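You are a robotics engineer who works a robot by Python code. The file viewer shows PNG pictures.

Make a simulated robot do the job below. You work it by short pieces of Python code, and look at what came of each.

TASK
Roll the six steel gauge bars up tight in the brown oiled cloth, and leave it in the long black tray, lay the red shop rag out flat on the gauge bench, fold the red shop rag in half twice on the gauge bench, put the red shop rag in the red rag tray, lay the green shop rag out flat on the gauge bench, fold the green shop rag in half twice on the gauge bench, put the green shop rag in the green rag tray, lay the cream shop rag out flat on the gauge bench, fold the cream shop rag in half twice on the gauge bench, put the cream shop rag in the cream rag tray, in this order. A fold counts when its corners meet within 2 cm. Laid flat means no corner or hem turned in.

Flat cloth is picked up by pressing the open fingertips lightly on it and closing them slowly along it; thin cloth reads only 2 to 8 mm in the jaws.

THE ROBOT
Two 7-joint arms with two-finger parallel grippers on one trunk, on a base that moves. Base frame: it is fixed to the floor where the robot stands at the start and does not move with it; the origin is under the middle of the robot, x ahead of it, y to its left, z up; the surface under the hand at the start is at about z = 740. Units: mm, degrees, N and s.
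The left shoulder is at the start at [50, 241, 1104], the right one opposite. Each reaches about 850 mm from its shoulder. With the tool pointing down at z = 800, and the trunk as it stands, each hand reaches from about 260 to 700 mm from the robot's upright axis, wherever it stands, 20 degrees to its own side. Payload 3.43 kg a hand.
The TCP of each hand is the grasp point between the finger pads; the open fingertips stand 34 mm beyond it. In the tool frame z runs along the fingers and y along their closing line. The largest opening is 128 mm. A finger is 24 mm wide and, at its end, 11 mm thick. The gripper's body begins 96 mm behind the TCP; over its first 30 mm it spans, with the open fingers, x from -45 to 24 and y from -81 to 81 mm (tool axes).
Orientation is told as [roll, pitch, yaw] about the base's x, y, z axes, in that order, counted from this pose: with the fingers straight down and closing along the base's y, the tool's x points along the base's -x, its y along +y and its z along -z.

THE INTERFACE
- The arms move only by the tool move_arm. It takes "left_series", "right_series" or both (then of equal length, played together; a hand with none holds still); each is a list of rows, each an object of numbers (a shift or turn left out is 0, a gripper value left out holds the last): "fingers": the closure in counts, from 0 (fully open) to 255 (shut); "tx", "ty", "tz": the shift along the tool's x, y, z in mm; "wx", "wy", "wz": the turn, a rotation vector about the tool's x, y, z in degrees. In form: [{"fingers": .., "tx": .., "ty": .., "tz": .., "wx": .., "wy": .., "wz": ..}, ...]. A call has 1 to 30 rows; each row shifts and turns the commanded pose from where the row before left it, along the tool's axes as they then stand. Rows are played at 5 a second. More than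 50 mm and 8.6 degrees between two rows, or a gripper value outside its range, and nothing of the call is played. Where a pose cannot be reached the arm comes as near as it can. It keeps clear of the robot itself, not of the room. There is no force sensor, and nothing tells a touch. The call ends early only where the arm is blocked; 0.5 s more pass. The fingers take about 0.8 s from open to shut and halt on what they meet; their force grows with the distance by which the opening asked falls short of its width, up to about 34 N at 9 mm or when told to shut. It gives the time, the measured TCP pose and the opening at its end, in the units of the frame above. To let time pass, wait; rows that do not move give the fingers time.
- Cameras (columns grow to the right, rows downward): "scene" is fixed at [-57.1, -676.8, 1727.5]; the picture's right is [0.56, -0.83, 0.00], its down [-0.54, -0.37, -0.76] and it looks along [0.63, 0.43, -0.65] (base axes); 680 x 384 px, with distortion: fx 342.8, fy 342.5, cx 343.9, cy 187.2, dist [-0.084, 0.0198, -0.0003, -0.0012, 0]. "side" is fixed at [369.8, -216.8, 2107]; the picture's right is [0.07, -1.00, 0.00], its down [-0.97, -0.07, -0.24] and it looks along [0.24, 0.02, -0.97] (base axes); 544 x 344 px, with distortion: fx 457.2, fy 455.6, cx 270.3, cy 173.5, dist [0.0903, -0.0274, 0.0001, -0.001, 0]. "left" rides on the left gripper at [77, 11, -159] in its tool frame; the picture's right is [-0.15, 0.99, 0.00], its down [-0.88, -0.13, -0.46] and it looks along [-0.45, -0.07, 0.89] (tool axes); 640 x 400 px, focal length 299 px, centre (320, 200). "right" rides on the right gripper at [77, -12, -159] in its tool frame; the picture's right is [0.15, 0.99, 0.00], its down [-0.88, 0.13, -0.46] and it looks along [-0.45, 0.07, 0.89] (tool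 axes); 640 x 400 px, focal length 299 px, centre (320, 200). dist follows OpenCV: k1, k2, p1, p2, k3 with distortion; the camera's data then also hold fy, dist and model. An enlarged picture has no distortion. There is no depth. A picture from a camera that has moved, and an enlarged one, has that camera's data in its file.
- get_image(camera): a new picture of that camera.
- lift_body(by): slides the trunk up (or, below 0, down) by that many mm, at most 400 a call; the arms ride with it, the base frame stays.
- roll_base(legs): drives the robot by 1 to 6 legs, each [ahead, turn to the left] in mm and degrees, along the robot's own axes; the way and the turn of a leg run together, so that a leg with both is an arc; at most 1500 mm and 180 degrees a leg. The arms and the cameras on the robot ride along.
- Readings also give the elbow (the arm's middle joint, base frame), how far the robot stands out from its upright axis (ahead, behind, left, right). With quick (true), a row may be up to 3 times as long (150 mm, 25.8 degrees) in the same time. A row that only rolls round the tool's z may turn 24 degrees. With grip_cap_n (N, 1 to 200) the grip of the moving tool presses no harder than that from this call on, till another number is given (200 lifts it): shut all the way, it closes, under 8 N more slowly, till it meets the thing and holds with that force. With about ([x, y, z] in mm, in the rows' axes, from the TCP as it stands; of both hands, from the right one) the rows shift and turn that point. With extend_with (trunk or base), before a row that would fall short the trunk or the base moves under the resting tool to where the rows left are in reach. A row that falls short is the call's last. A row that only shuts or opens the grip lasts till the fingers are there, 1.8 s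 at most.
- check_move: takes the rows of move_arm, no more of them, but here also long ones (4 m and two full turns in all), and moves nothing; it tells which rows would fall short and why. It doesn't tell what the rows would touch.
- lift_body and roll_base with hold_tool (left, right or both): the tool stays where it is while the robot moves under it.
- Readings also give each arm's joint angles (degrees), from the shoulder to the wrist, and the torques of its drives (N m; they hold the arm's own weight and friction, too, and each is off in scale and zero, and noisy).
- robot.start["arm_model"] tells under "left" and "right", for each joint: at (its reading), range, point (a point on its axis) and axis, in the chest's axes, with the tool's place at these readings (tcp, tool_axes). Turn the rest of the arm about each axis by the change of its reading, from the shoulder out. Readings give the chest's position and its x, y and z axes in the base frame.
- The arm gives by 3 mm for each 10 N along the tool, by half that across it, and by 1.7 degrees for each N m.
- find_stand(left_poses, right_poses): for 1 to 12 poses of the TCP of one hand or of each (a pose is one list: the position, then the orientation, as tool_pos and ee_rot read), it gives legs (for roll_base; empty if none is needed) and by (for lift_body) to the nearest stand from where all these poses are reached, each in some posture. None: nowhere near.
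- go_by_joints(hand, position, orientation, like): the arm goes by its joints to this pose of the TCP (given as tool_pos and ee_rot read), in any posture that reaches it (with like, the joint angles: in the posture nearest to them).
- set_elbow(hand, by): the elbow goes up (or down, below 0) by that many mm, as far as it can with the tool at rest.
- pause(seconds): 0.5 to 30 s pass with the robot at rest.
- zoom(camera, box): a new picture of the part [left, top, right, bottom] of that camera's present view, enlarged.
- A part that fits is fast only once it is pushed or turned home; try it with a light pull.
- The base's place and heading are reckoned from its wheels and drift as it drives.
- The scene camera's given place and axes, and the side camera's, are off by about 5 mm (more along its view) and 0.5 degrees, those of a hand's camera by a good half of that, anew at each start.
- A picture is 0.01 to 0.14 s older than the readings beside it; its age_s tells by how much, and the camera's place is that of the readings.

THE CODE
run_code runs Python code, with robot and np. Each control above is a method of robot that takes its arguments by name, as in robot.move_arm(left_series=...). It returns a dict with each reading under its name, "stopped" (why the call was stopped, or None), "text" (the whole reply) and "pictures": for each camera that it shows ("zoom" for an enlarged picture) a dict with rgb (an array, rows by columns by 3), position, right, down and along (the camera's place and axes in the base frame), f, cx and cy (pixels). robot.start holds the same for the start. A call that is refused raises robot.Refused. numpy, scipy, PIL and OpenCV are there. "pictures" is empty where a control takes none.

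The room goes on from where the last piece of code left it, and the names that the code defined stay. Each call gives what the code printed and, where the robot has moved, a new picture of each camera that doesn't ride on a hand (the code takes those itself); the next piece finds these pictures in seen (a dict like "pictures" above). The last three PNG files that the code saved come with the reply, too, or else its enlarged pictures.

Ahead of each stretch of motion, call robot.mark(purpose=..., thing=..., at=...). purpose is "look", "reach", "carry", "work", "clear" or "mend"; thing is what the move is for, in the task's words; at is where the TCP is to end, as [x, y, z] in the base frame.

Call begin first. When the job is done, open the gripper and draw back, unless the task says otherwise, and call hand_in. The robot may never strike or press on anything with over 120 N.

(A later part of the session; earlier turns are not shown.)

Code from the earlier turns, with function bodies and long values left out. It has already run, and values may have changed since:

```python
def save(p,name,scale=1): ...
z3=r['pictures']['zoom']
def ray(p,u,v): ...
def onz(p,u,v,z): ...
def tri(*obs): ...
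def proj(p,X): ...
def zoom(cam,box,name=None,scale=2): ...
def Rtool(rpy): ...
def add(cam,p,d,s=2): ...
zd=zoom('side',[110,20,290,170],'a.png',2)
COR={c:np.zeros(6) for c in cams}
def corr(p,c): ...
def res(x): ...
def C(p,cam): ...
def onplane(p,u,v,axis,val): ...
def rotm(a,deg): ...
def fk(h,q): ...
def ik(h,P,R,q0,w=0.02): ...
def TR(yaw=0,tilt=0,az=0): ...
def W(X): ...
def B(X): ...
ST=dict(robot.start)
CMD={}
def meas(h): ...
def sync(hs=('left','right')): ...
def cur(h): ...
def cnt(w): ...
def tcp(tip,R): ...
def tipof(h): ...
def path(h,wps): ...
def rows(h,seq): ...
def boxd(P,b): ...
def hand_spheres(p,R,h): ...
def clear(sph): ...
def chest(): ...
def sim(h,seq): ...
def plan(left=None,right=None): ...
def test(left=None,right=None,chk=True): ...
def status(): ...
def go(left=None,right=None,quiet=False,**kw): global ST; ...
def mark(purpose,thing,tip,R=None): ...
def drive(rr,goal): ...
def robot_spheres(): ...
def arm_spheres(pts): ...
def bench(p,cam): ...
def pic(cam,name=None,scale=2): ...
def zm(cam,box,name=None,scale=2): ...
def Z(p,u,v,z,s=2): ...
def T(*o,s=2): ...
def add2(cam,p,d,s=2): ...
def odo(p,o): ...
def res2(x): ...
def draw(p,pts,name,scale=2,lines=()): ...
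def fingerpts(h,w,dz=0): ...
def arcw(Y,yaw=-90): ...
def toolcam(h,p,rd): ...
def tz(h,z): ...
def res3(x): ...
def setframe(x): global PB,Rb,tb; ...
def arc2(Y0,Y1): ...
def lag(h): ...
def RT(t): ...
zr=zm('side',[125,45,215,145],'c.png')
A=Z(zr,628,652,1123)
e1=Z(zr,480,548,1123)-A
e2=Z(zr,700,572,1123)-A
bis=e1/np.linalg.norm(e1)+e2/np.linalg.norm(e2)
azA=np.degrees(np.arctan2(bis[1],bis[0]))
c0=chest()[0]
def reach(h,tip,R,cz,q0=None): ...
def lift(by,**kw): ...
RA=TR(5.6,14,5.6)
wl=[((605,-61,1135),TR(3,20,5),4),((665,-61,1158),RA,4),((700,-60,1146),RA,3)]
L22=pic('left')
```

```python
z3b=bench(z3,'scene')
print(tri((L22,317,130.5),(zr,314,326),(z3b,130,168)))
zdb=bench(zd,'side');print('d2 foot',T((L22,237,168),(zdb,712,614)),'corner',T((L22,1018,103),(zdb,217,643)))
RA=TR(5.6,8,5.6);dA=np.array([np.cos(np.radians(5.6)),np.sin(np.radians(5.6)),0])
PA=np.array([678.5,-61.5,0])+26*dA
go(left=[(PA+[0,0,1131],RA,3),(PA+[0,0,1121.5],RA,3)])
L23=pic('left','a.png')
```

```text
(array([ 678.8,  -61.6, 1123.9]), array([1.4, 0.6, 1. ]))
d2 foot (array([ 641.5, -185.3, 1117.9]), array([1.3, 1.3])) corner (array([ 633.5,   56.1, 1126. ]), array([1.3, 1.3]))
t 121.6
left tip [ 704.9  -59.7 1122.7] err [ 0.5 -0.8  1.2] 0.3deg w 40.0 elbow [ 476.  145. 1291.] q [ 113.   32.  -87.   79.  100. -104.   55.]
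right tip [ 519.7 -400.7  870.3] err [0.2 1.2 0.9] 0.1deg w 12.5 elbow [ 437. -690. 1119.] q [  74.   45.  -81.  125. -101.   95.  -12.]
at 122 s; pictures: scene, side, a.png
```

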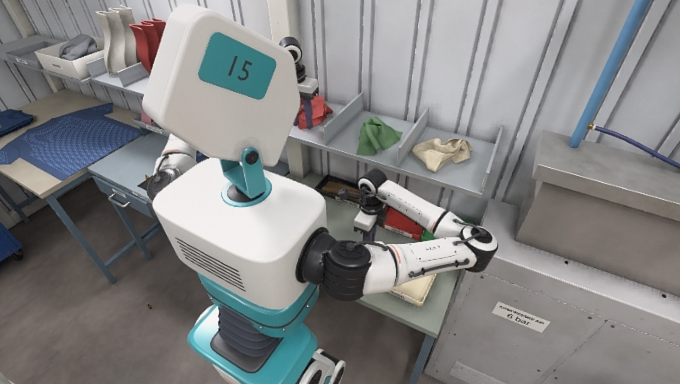

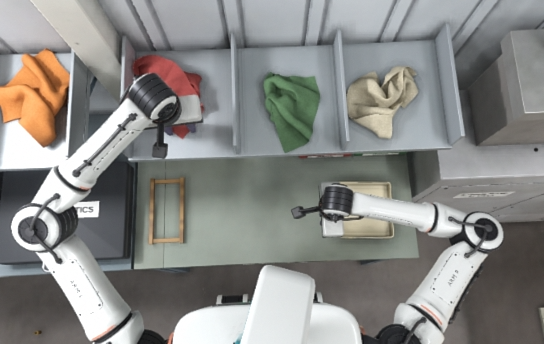

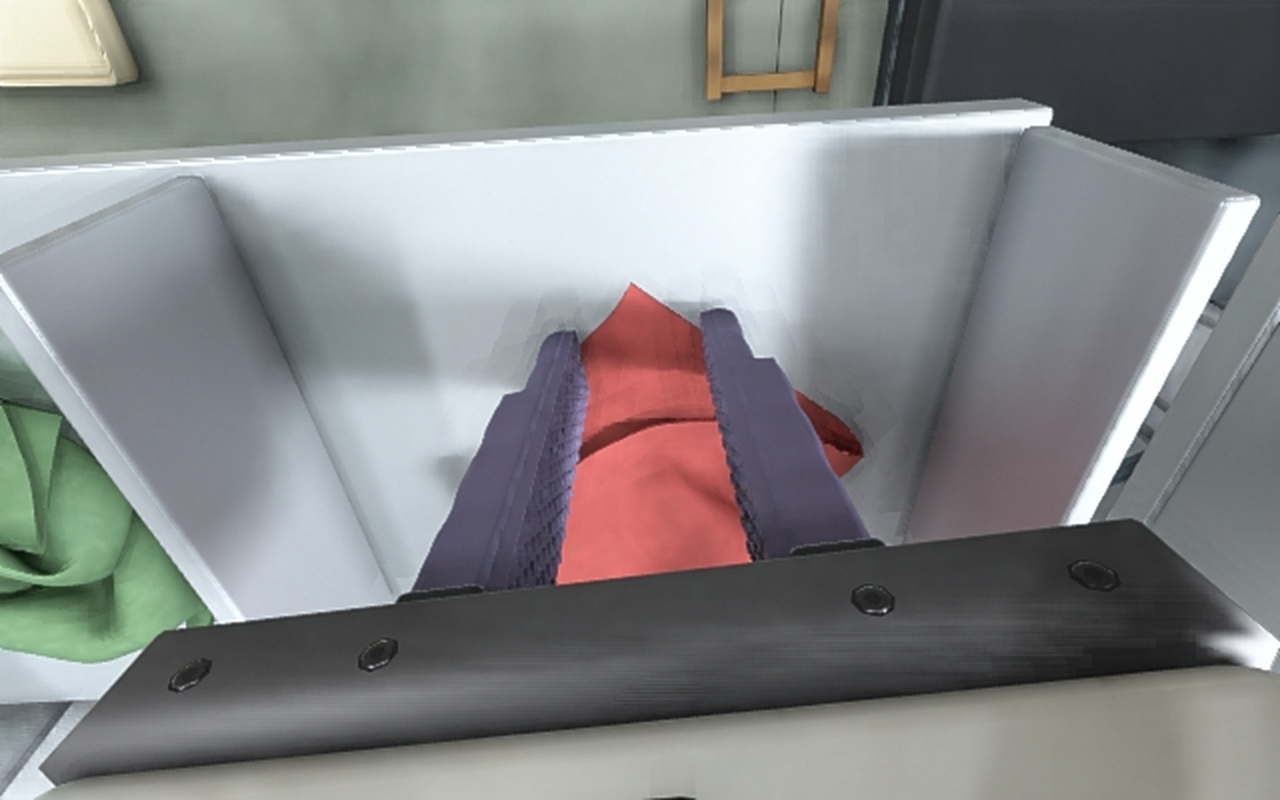

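```python
go(left=[(PA+[0,0,1118.5],RA,2)])
if lag('left')[2]>2.0:
    go(left=[(PA+[0,0,1118.7],RA,5,[32,24,16,8,0]),(None,None,2)])
q1=zm('left',[260,115,380,215],'a.png')
```

```text
t 122.3
left tip [ 704.1  -59.6 1121.1] err [-0.3 -0.7  2.6] 0.2deg w 40.5 elbow [ 472.  147. 1290.] q [ 113.   32.  -87.   79.  100. -104.   55.]
right tip [ 519.6 -400.7  870.4] err [0.1 1.1 1. ] 0.1deg w 12.5 elbow [ 437. -690. 1119.] q [  74.   45.  -81.  125. -101.   95.  -12.]
t 124.9
left tip [ 704.8  -59.2 1121.1] err [ 0.5 -0.2  2.4] 0.4deg w 2.4 elbow [ 474.  144. 1289.] q [ 113.   32.  -87.   78.  100. -104.   55.]
right tip [ 519.3 -400.7  870.4] err [-0.2  1.1  1. ] 0.1deg w 12.5 elbow [ 437. -690. 1119.] q [  74.   45.  -81.  125. -101.   95.  -12.]
at 125 s; pictures: scene, side, a.png
```

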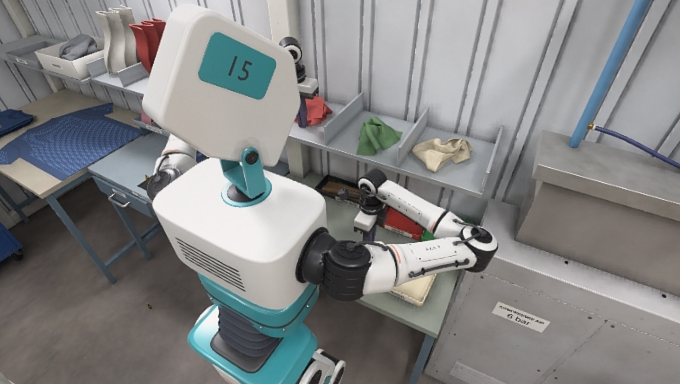

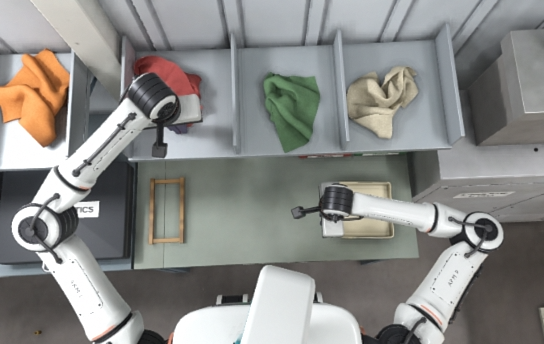

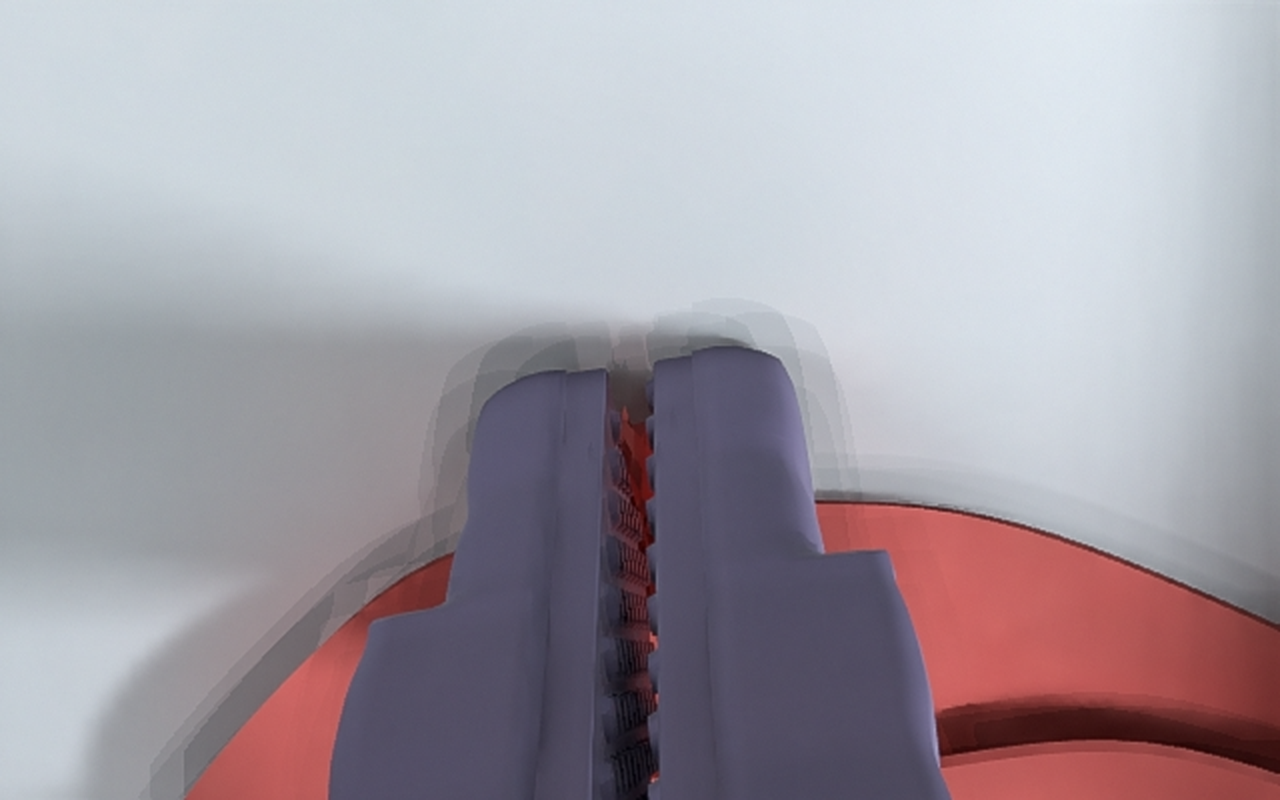

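```python
RH=TR(-15,15,-60)
RV=TR(-90,70,90)
wl=[((695,-62,1160),RA,3),((620,-85,1200),TR(0,14,-20),4),((525,-140,1180),TR(-10,15,-50),5),((505,-170,1130),RH,4)]
wr=[((510,-410,885),TR(-90,35,90),8,44),((505,-390,905),RV,8)]
test(left=wl,right=wr)
```

```text
sim left ik err 0.0 clearance (73, 'd1', 13, 0) q end [116.  38. -75. 119. 117. -92.  73.] j4 75.0 119.0 |j6| 108.0 |j7| 73.0
 sim right ik err 0.0 clearance (52, 'compr', 8, 15) q end [  40.   79.  -70.  111.  -27.   52. -105.] j4 111.0 128.0 |j6| 90.0 |j7| 105.0
  left 16 rows, max step 26.4 mm 2.4 deg
  right 16 rows, max step 4.4 mm 4.4 deg
  hand-hand gap (284, 0)
   every row is in reach
at 125 s; pictures: scene, side
```

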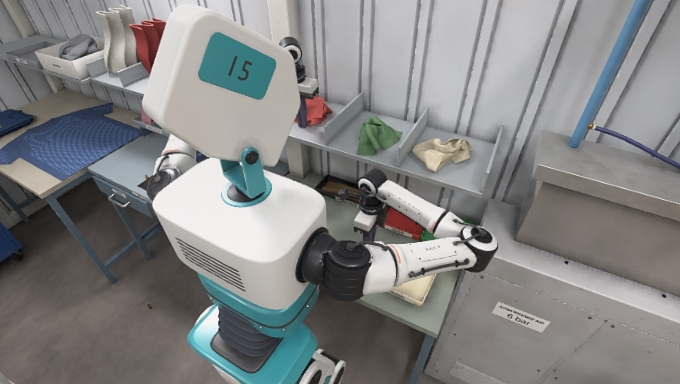

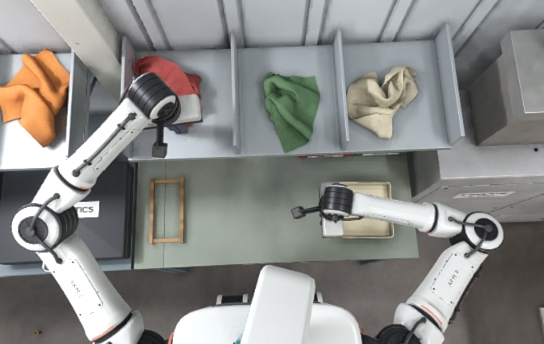

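```python
wl=[((695,-62,1165),TR(5,14,0),3),((610,-80,1250),TR(0,30,-40),5),((475,-150,1235),TR(-10,32,-75),6),((455,-175,1150),TR(-15,22,-80),4),((495,-175,1120),TR(-15,18,-70),3)]
wr=[((510,-410,885),TR(-90,35,90),10,44),((505,-390,905),RV,11)]
test(left=wl,right=wr)
```

```text
sim left ik err 0.0 clearance (71, 'd1', 13, 0) q end [116.  41. -76. 122. 118. -87.  73.] j4 81.0 125.0 |j6| 104.0 |j7| 75.0
 sim right ik err 0.0 clearance (52, 'compr', 8, 20) q end [  40.   79.  -70.  111.  -27.   52. -105.] j4 111.0 128.0 |j6| 91.0 |j7| 105.0
  left 21 rows, max step 29.0 mm 4.3 deg
  right 21 rows, max step 3.5 mm 3.5 deg
  hand-hand gap (280, 0)
   every row is in reach
at 125 s; pictures: scene, side
```

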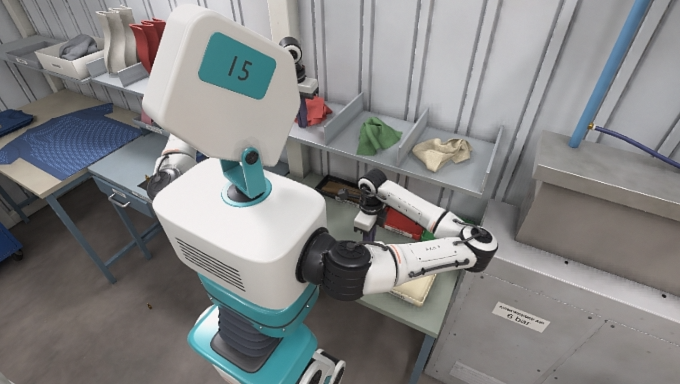

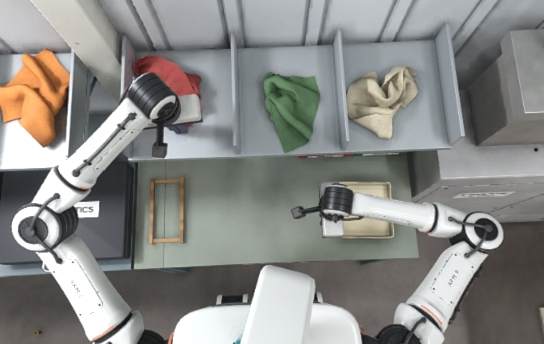

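```python
mark('carry','red shop rag',(495,-175,1120))
go(left=wl,right=wr)
R24=pic('right','a.png');L24=pic('left','b.png');qs=zm('scene',[290,130,400,250],'c.png')
```

```text
t 129.7
left tip [ 495.5 -175.6 1123.2] err [ 0.5 -0.6  3.2] 0.5deg w 2.4 elbow [ 446.  189. 1291.] q [115.  41. -75. 122. 118. -88.  73.]
right tip [ 505.1 -388.3  906.6] err [-0.   1.7  1.5] 0.2deg w 44.3 elbow [ 271. -781. 1123.] q [  38.   78.  -68.  111.  -28.   51. -105.]
at 132 s; pictures: scene, side, a.png, b.png, c.png
```

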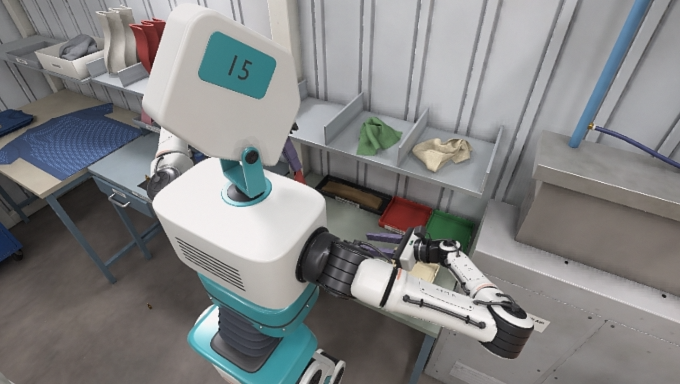

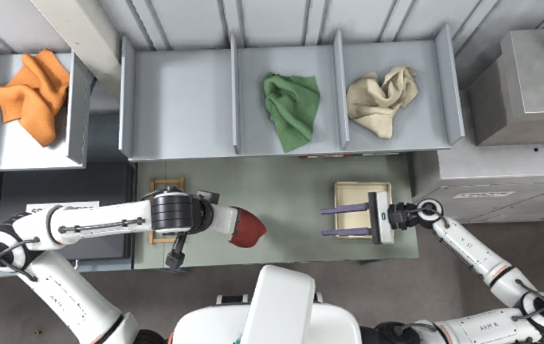

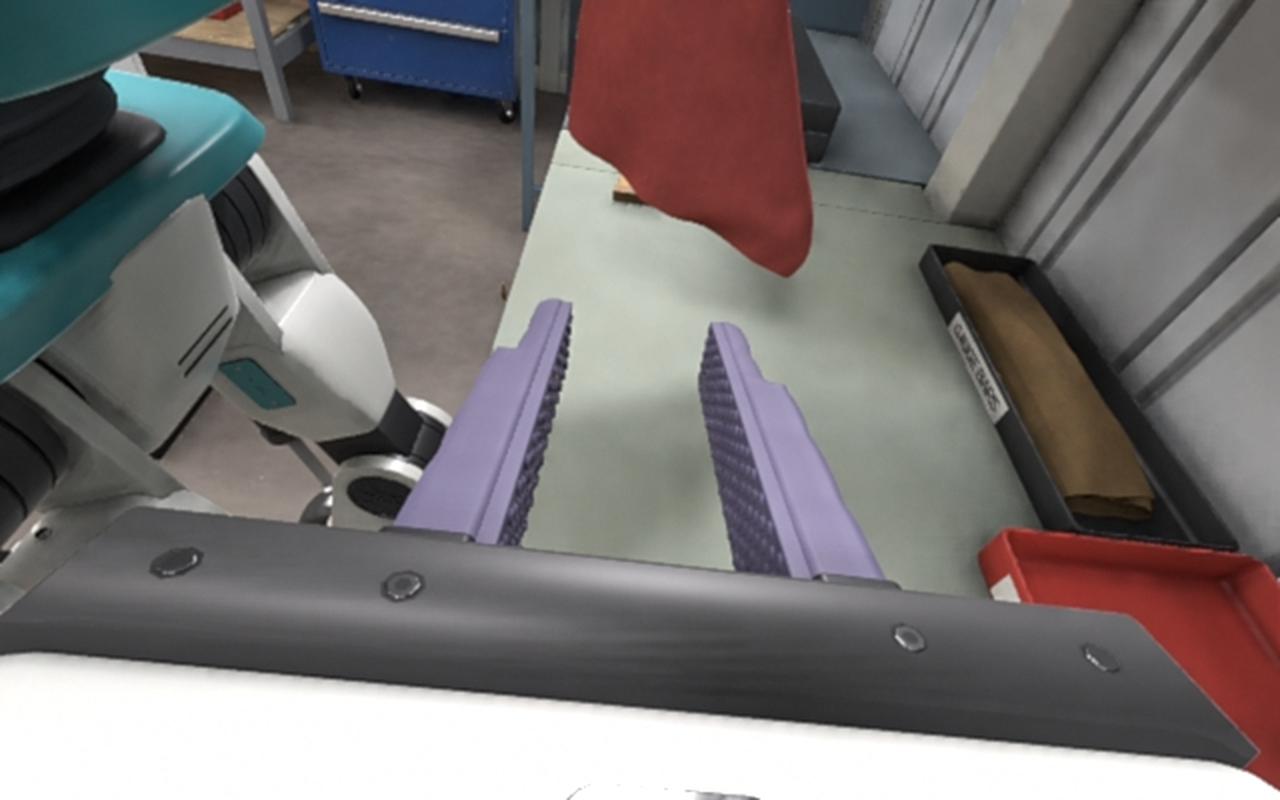

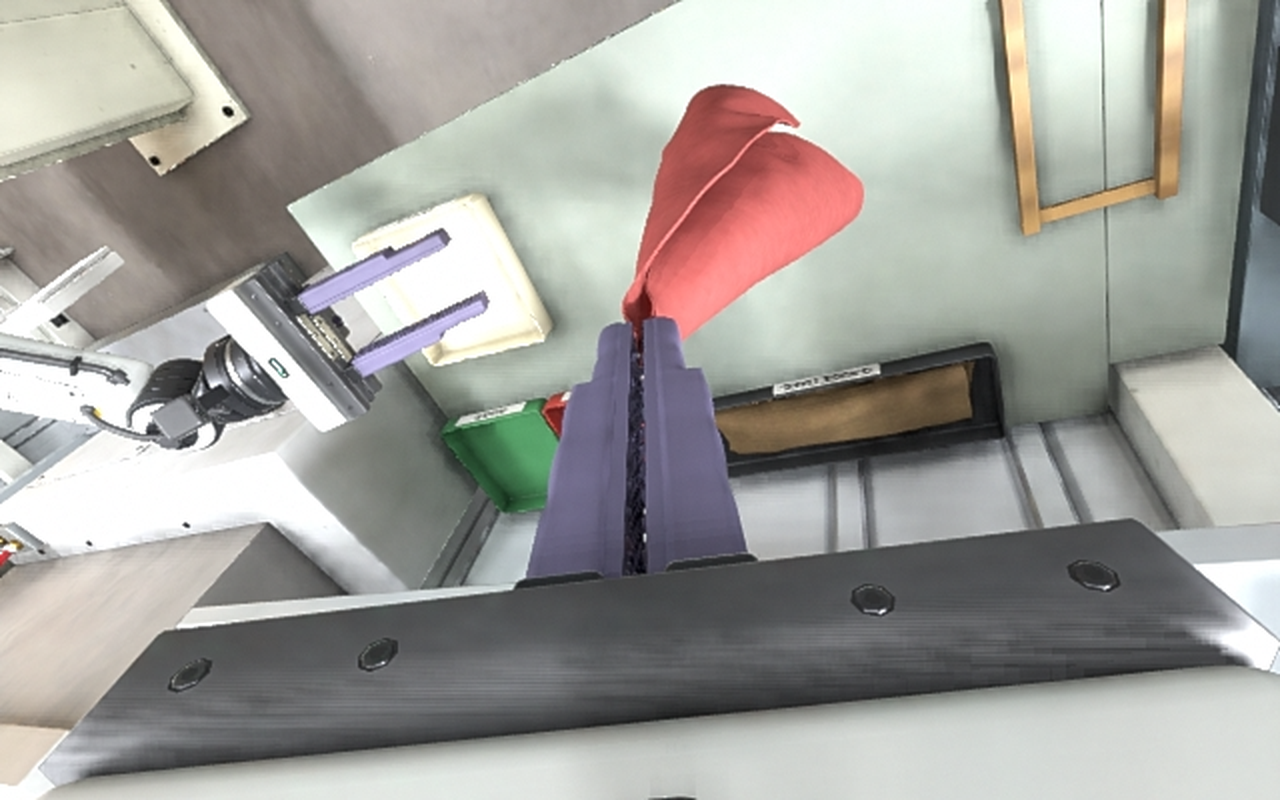

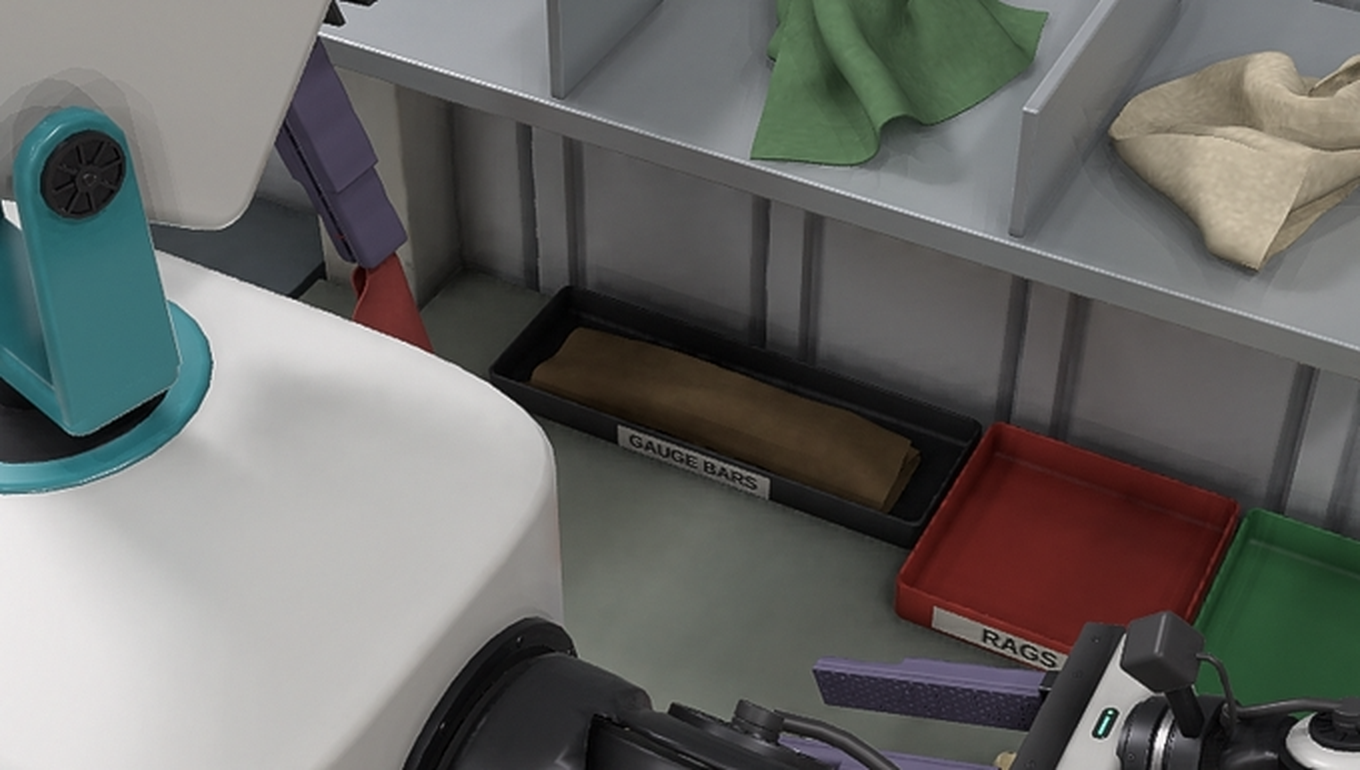

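```python
q1=zm('left',[300,30,450,180],'a.png');q2=zm('side',[215,195,285,255],'b.png')
def onsphere(p,u,v,c,r,s=2):
    o,d=ray(p,u/s,v/s);b=d@(o-c);disc=b*b-((o-c)@(o-c)-r*r);return o+d*(-b+np.sqrt(disc))
tipL=B(meas('left')[0])+34*cur('left')[1][:,2]
print('axis',[2*proj(L24,tipL-[0,0,d]) for d in(100,200,240,340)])
for r in(210,230,250): print(r,'D',onsphere(L24,798,124,tipL,r))
print('post base',[Z(L24,u,v,0) for u,v in[(250,118),(160,177),(190,100)]])
print('C at Y',[onplane(corr(R24['raw'],COR['right']),790/2,277/2,1,y) for y in(-220,-200,-175)])
```

```text
axis [array([690.8, 234.9]), array([719., 165.]), array([727.2, 144.7]), array([743. , 105.4])]
210 D [ 491.1 -127.6  918.8]
230 D [ 496.1 -129.7  897.9]
250 D [ 501.  -131.7  877.2]
post base [array([  230.4, -1410.3,     0. ]), array([  231.6, -1813.7,     0. ]), array([  137.1, -1536.9,     0. ])]
C at Y [array([ 745.9, -220. , 1015.6]), array([ 761.6, -200. , 1014. ]), array([ 781.2, -175. , 1012. ])]
at 136 s; pictures: a.png, b.png
```

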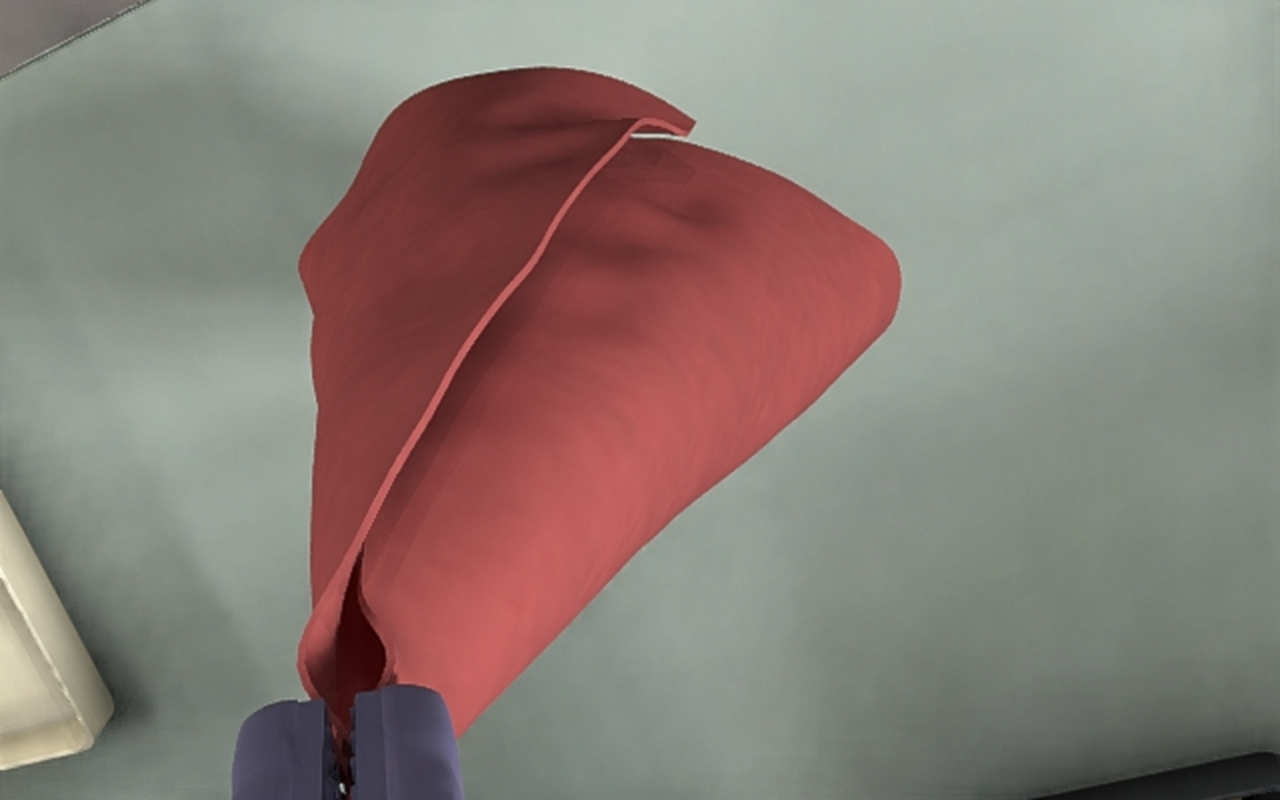

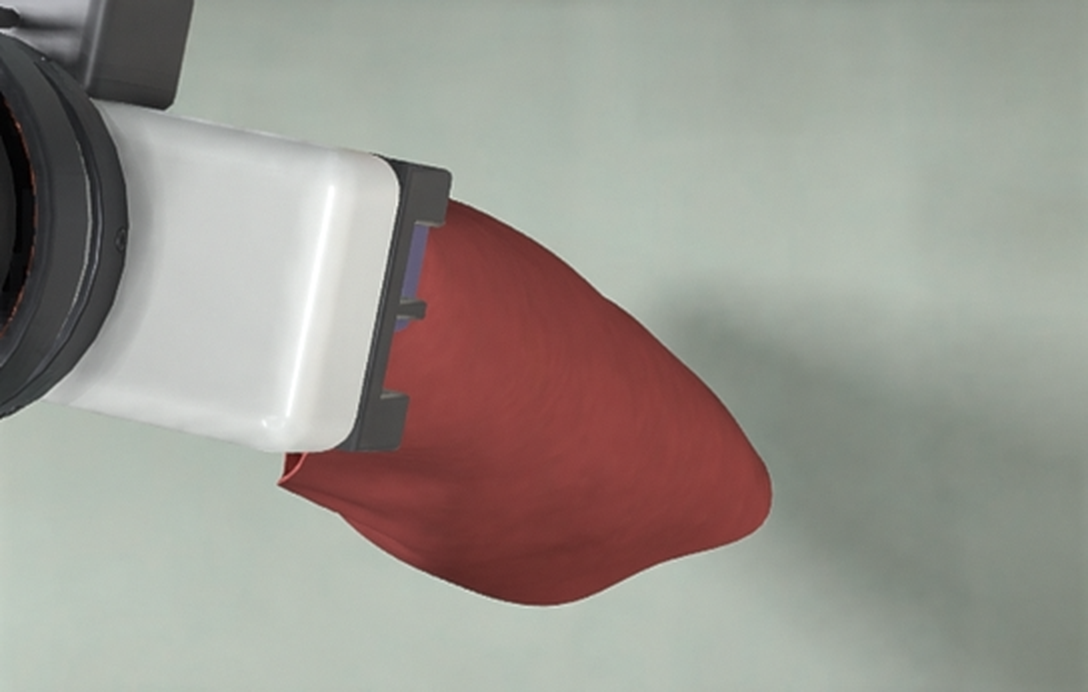

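```python
def onp(p,u,v,axis,val,s=2):
    o,d=ray(p,u/s,v/s);return o+d*(val-o[axis])/d[axis]
print('D',T((q1,696,124),(q2,278,485)))
r=robot.pause(seconds=1.5);ST.update(r)
q1=zm('left',[300,30,450,180],'a.png');q2=zm('side',[215,195,285,255],'b.png');R24=pic('right','c.png')
```

```text
D (array([ 476.5, -139.5,  915.6]), array([1.1, 1.1]))
at 139 s; pictures: scene, side, a.png, b.png, c.png
```

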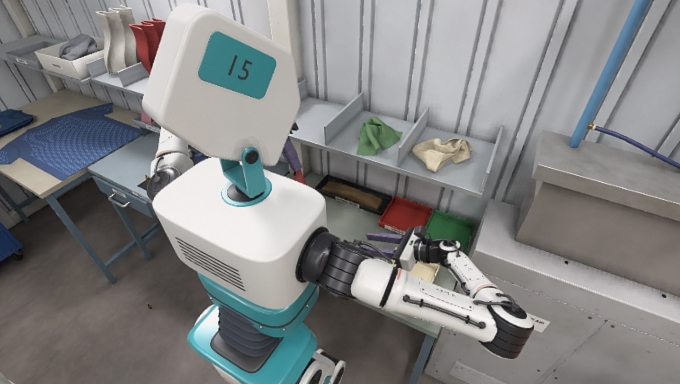

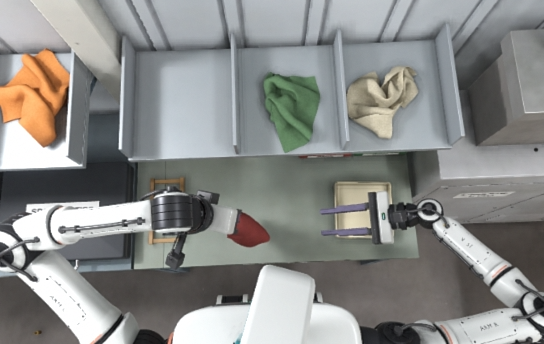

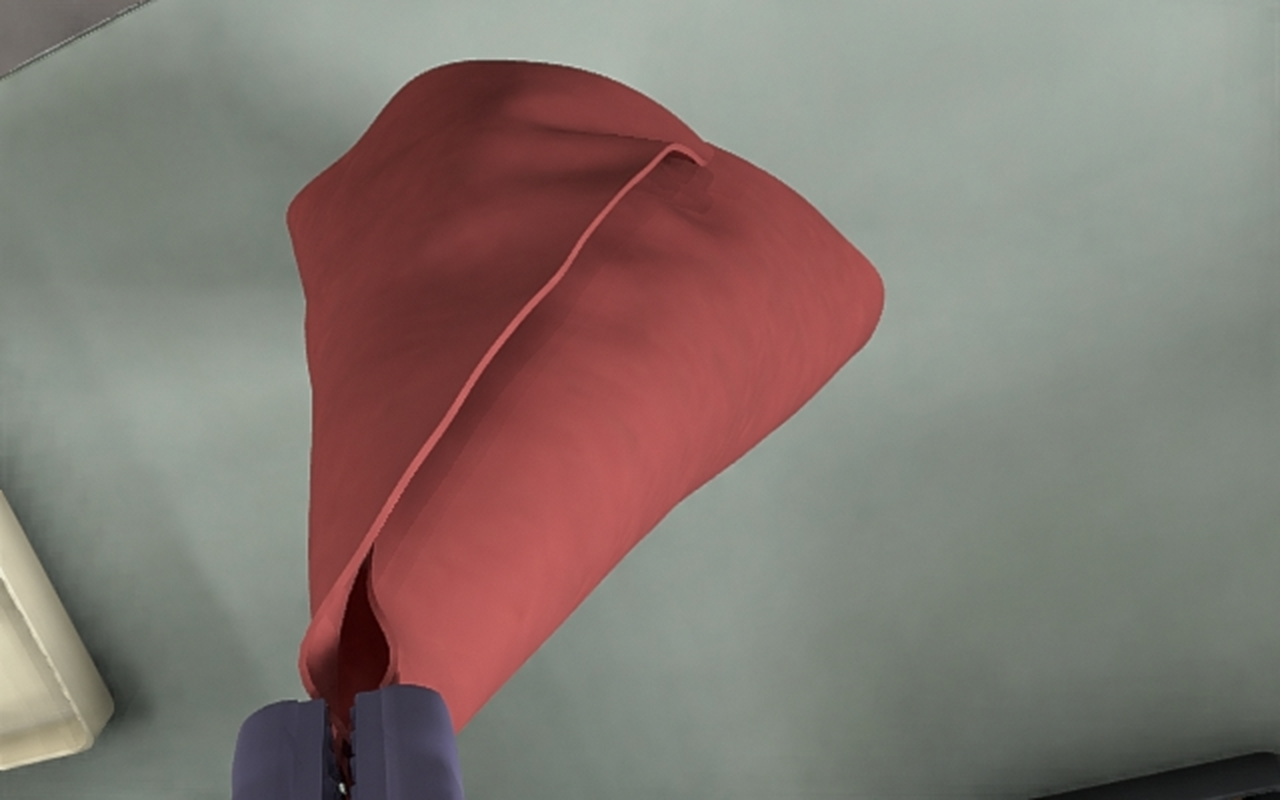

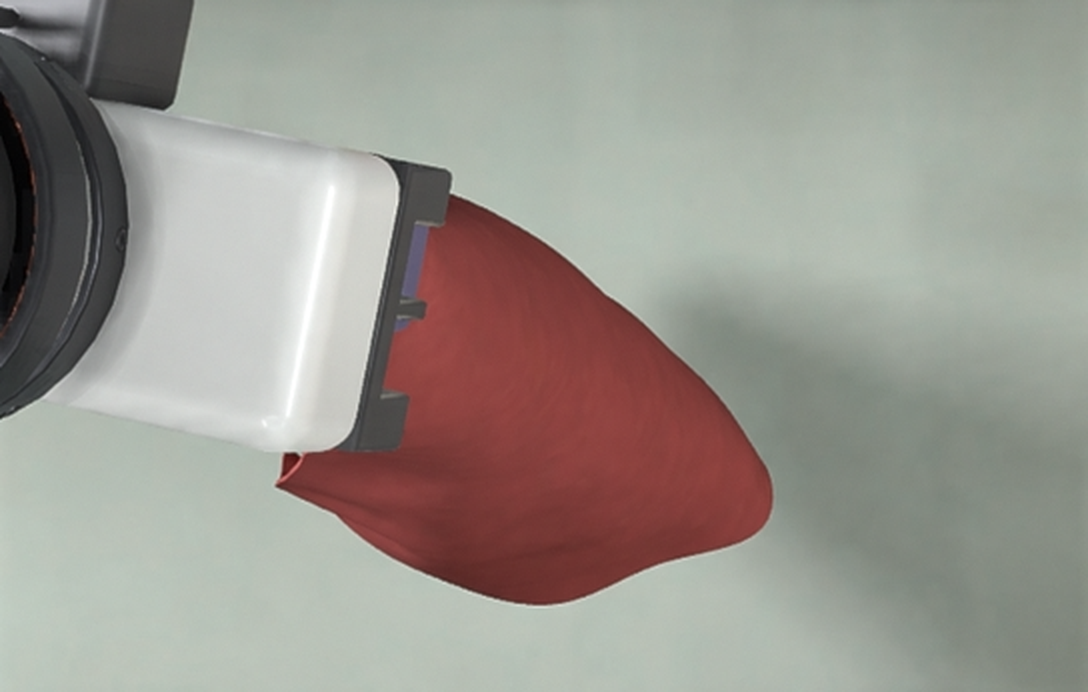

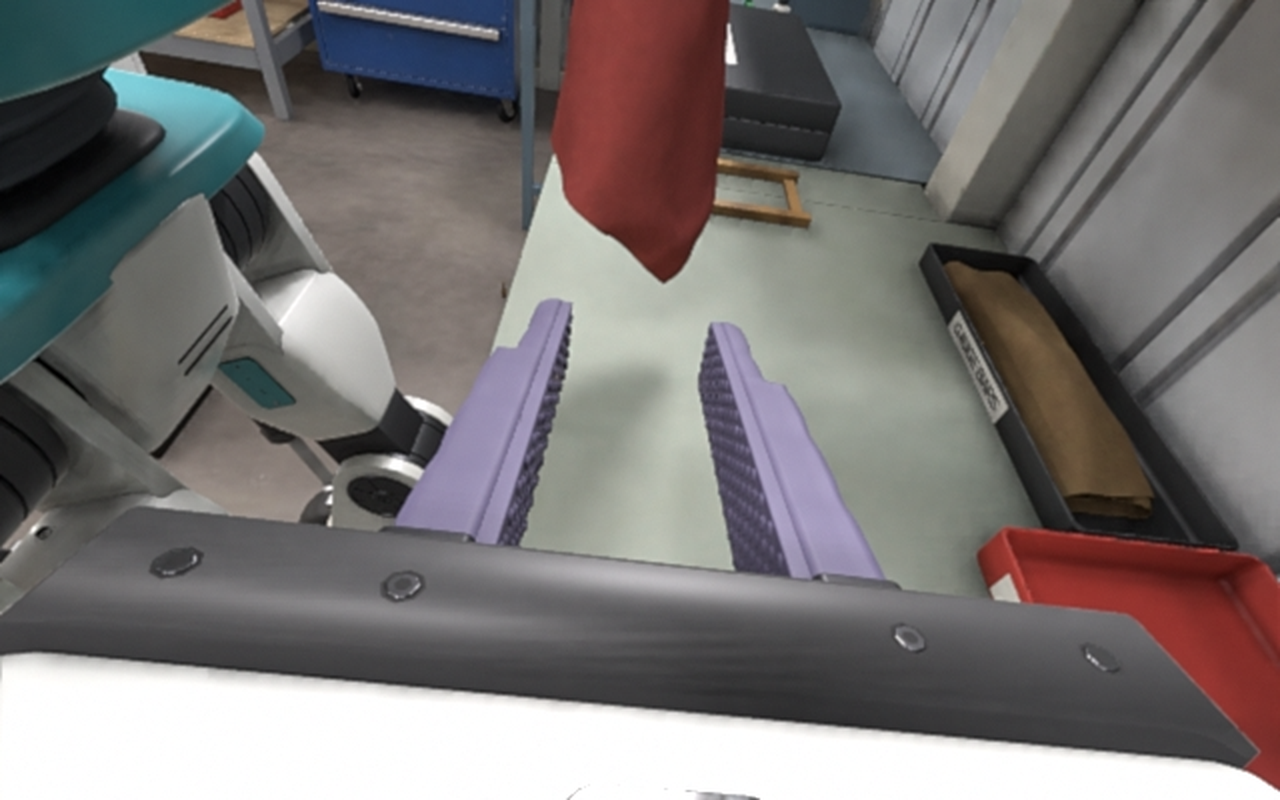

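```python
print('C',[onp(R24,665,282,1,y) for y in(-220,-195,-170)])
wl=[((505,-180,1105),TR(-90,8,-90),11),((510,-190,1062),TR(-170),12)]
test(left=wl)
```

```text
C [array([ 526.6, -220. ,  812.1]), array([ 529.2, -195. ,  794.3]), array([ 531.8, -170. ,  776.6])]
 sim left ik err 0.0 clearance (55, 'd2', 13, 14) q end [  97.   21.  -68.  111.  106. -110.  -75.] j4 111.0 122.0 |j6| 110.0 |j7| 75.0
  left 23 rows, max step 4.8 mm 6.8 deg
  hand-hand gap (287, 22)
   every row is in reach
at 139 s; pictures: scene, side
```

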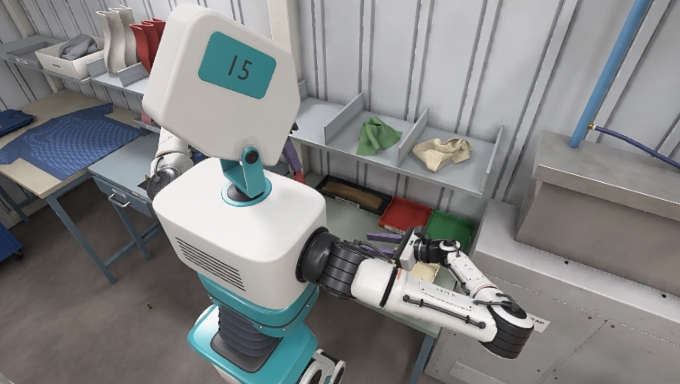

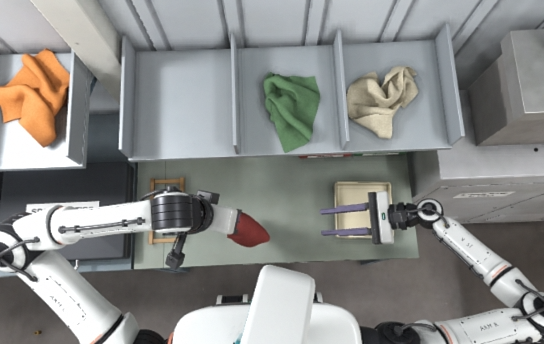

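```python
wl=[((505,-180,1105),TR(-90,8,-90),11),((508,-190,1066),TR(-170),12),((508,-190,1047),None,3)]
wr=[((535,-345,865),RV,20)]
test(left=wl,right=wr,chk=False)
mark('work','red shop rag',(508,-190,1047))
go(left=wl,right=wr)
R25=pic('right','a.png');L25=pic('left','b.png');q2=zm('side',[205,180,305,260],'c.png')
```

```text
sim left ik err 0.0 clearance (48, 'd2', 9, 25) q end [  95.   21.  -69.  113.  104. -109.  -75.] j4 110.0 122.0 |j6| 110.0 |j7| 75.0
 sim right ik err 0.0 clearance (51, 'compr', 8, 2) q end [  39.   66.  -71.  104.  -34.   47. -102.] j4 104.0 111.0 |j6| 51.0 |j7| 105.0
  left 26 rows, max step 7.7 mm 6.8 deg
  right 26 rows, max step 4.4 mm 0.0 deg
  hand-hand gap (261, 25)
t 144.8
left tip [ 507.4 -190.8 1048. ] err [-0.7 -0.8  1. ] 0.3deg w 2.3 elbow [ 500.  105. 1272.] q [107.  24. -81. 113. 110. -98. -78.]
right tip [ 535.7 -343.4  866.4] err [0.8 1.6 1.3] 0.3deg w 44.3 elbow [ 310. -756. 1077.] q [  39.   66.  -70.  104.  -34.   47. -101.]
at 145 s; pictures: scene, side, a.png, b.png, c.png
```

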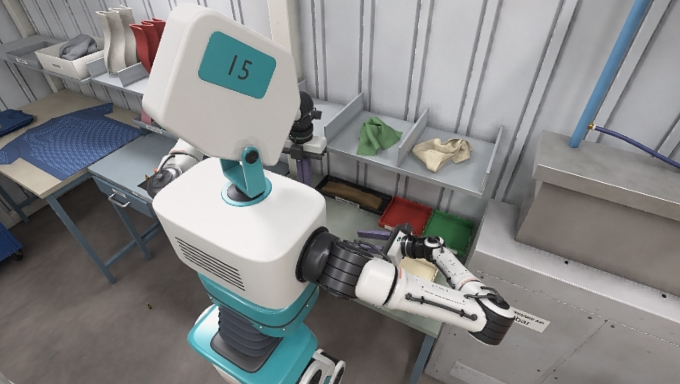

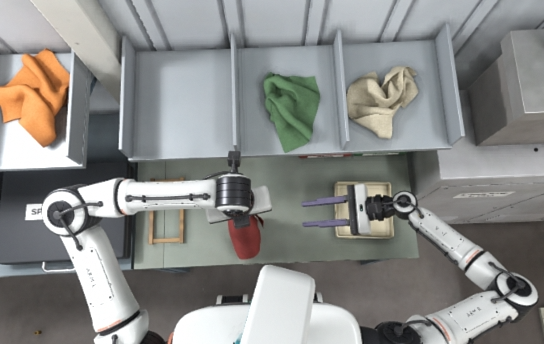

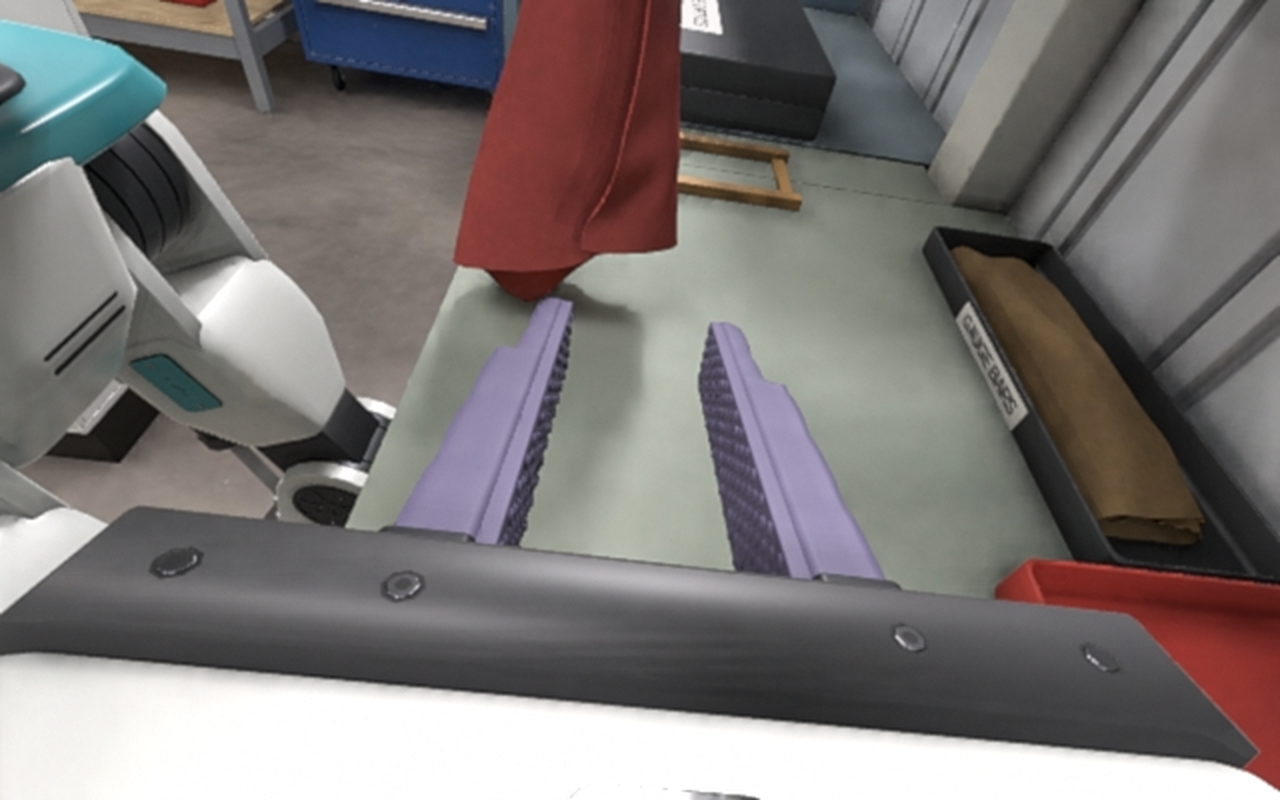

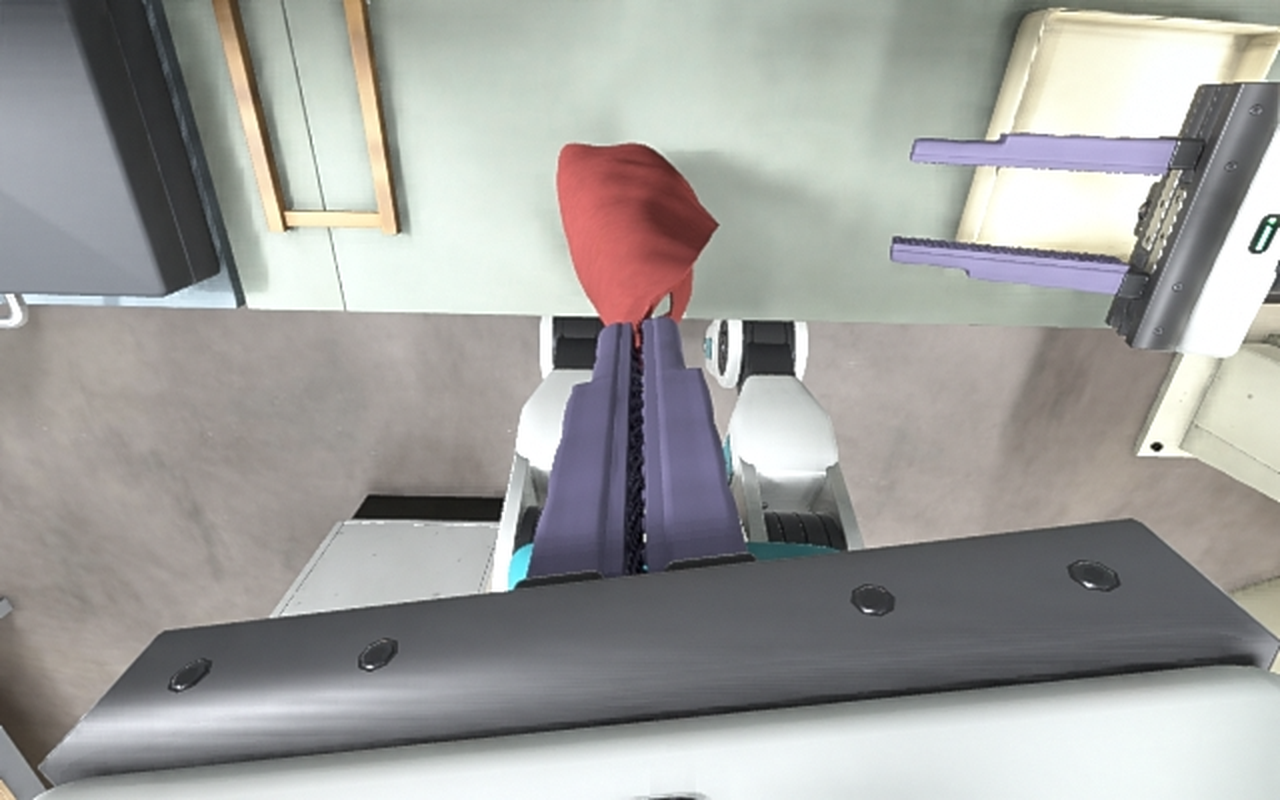

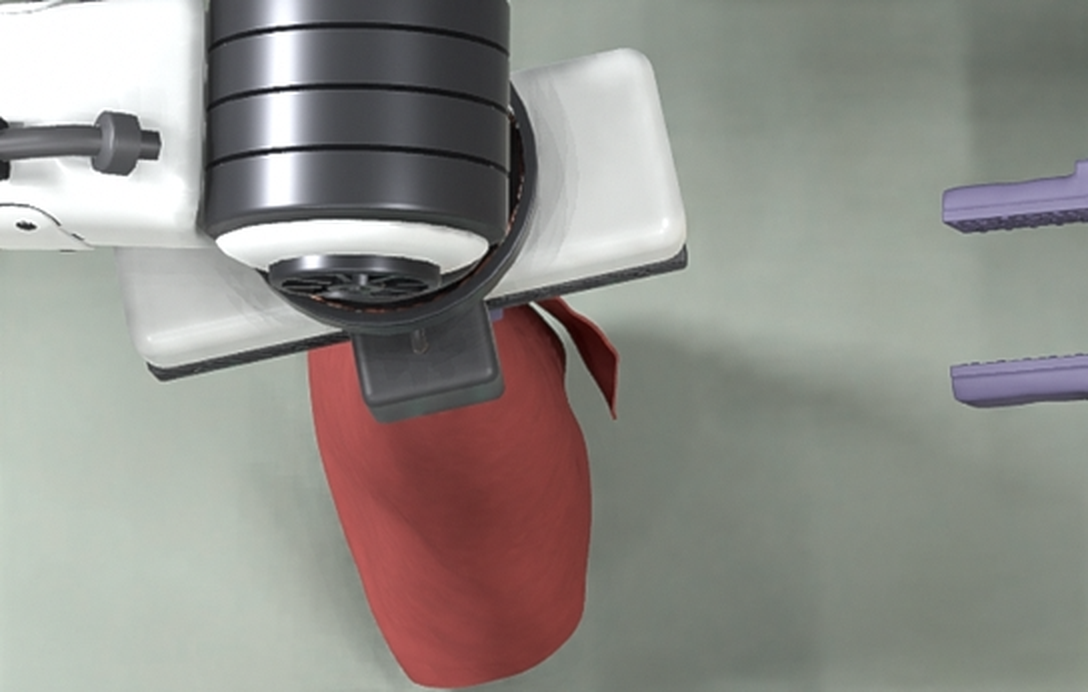

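```python
q1=zm('right',[240,40,360,160],'a.png');q2=zm('side',[240,205,280,240],'b.png');q3=zm('left',[300,60,380,170],'c.png')
```

```text
at 145 s; pictures: a.png, b.png, c.png
```

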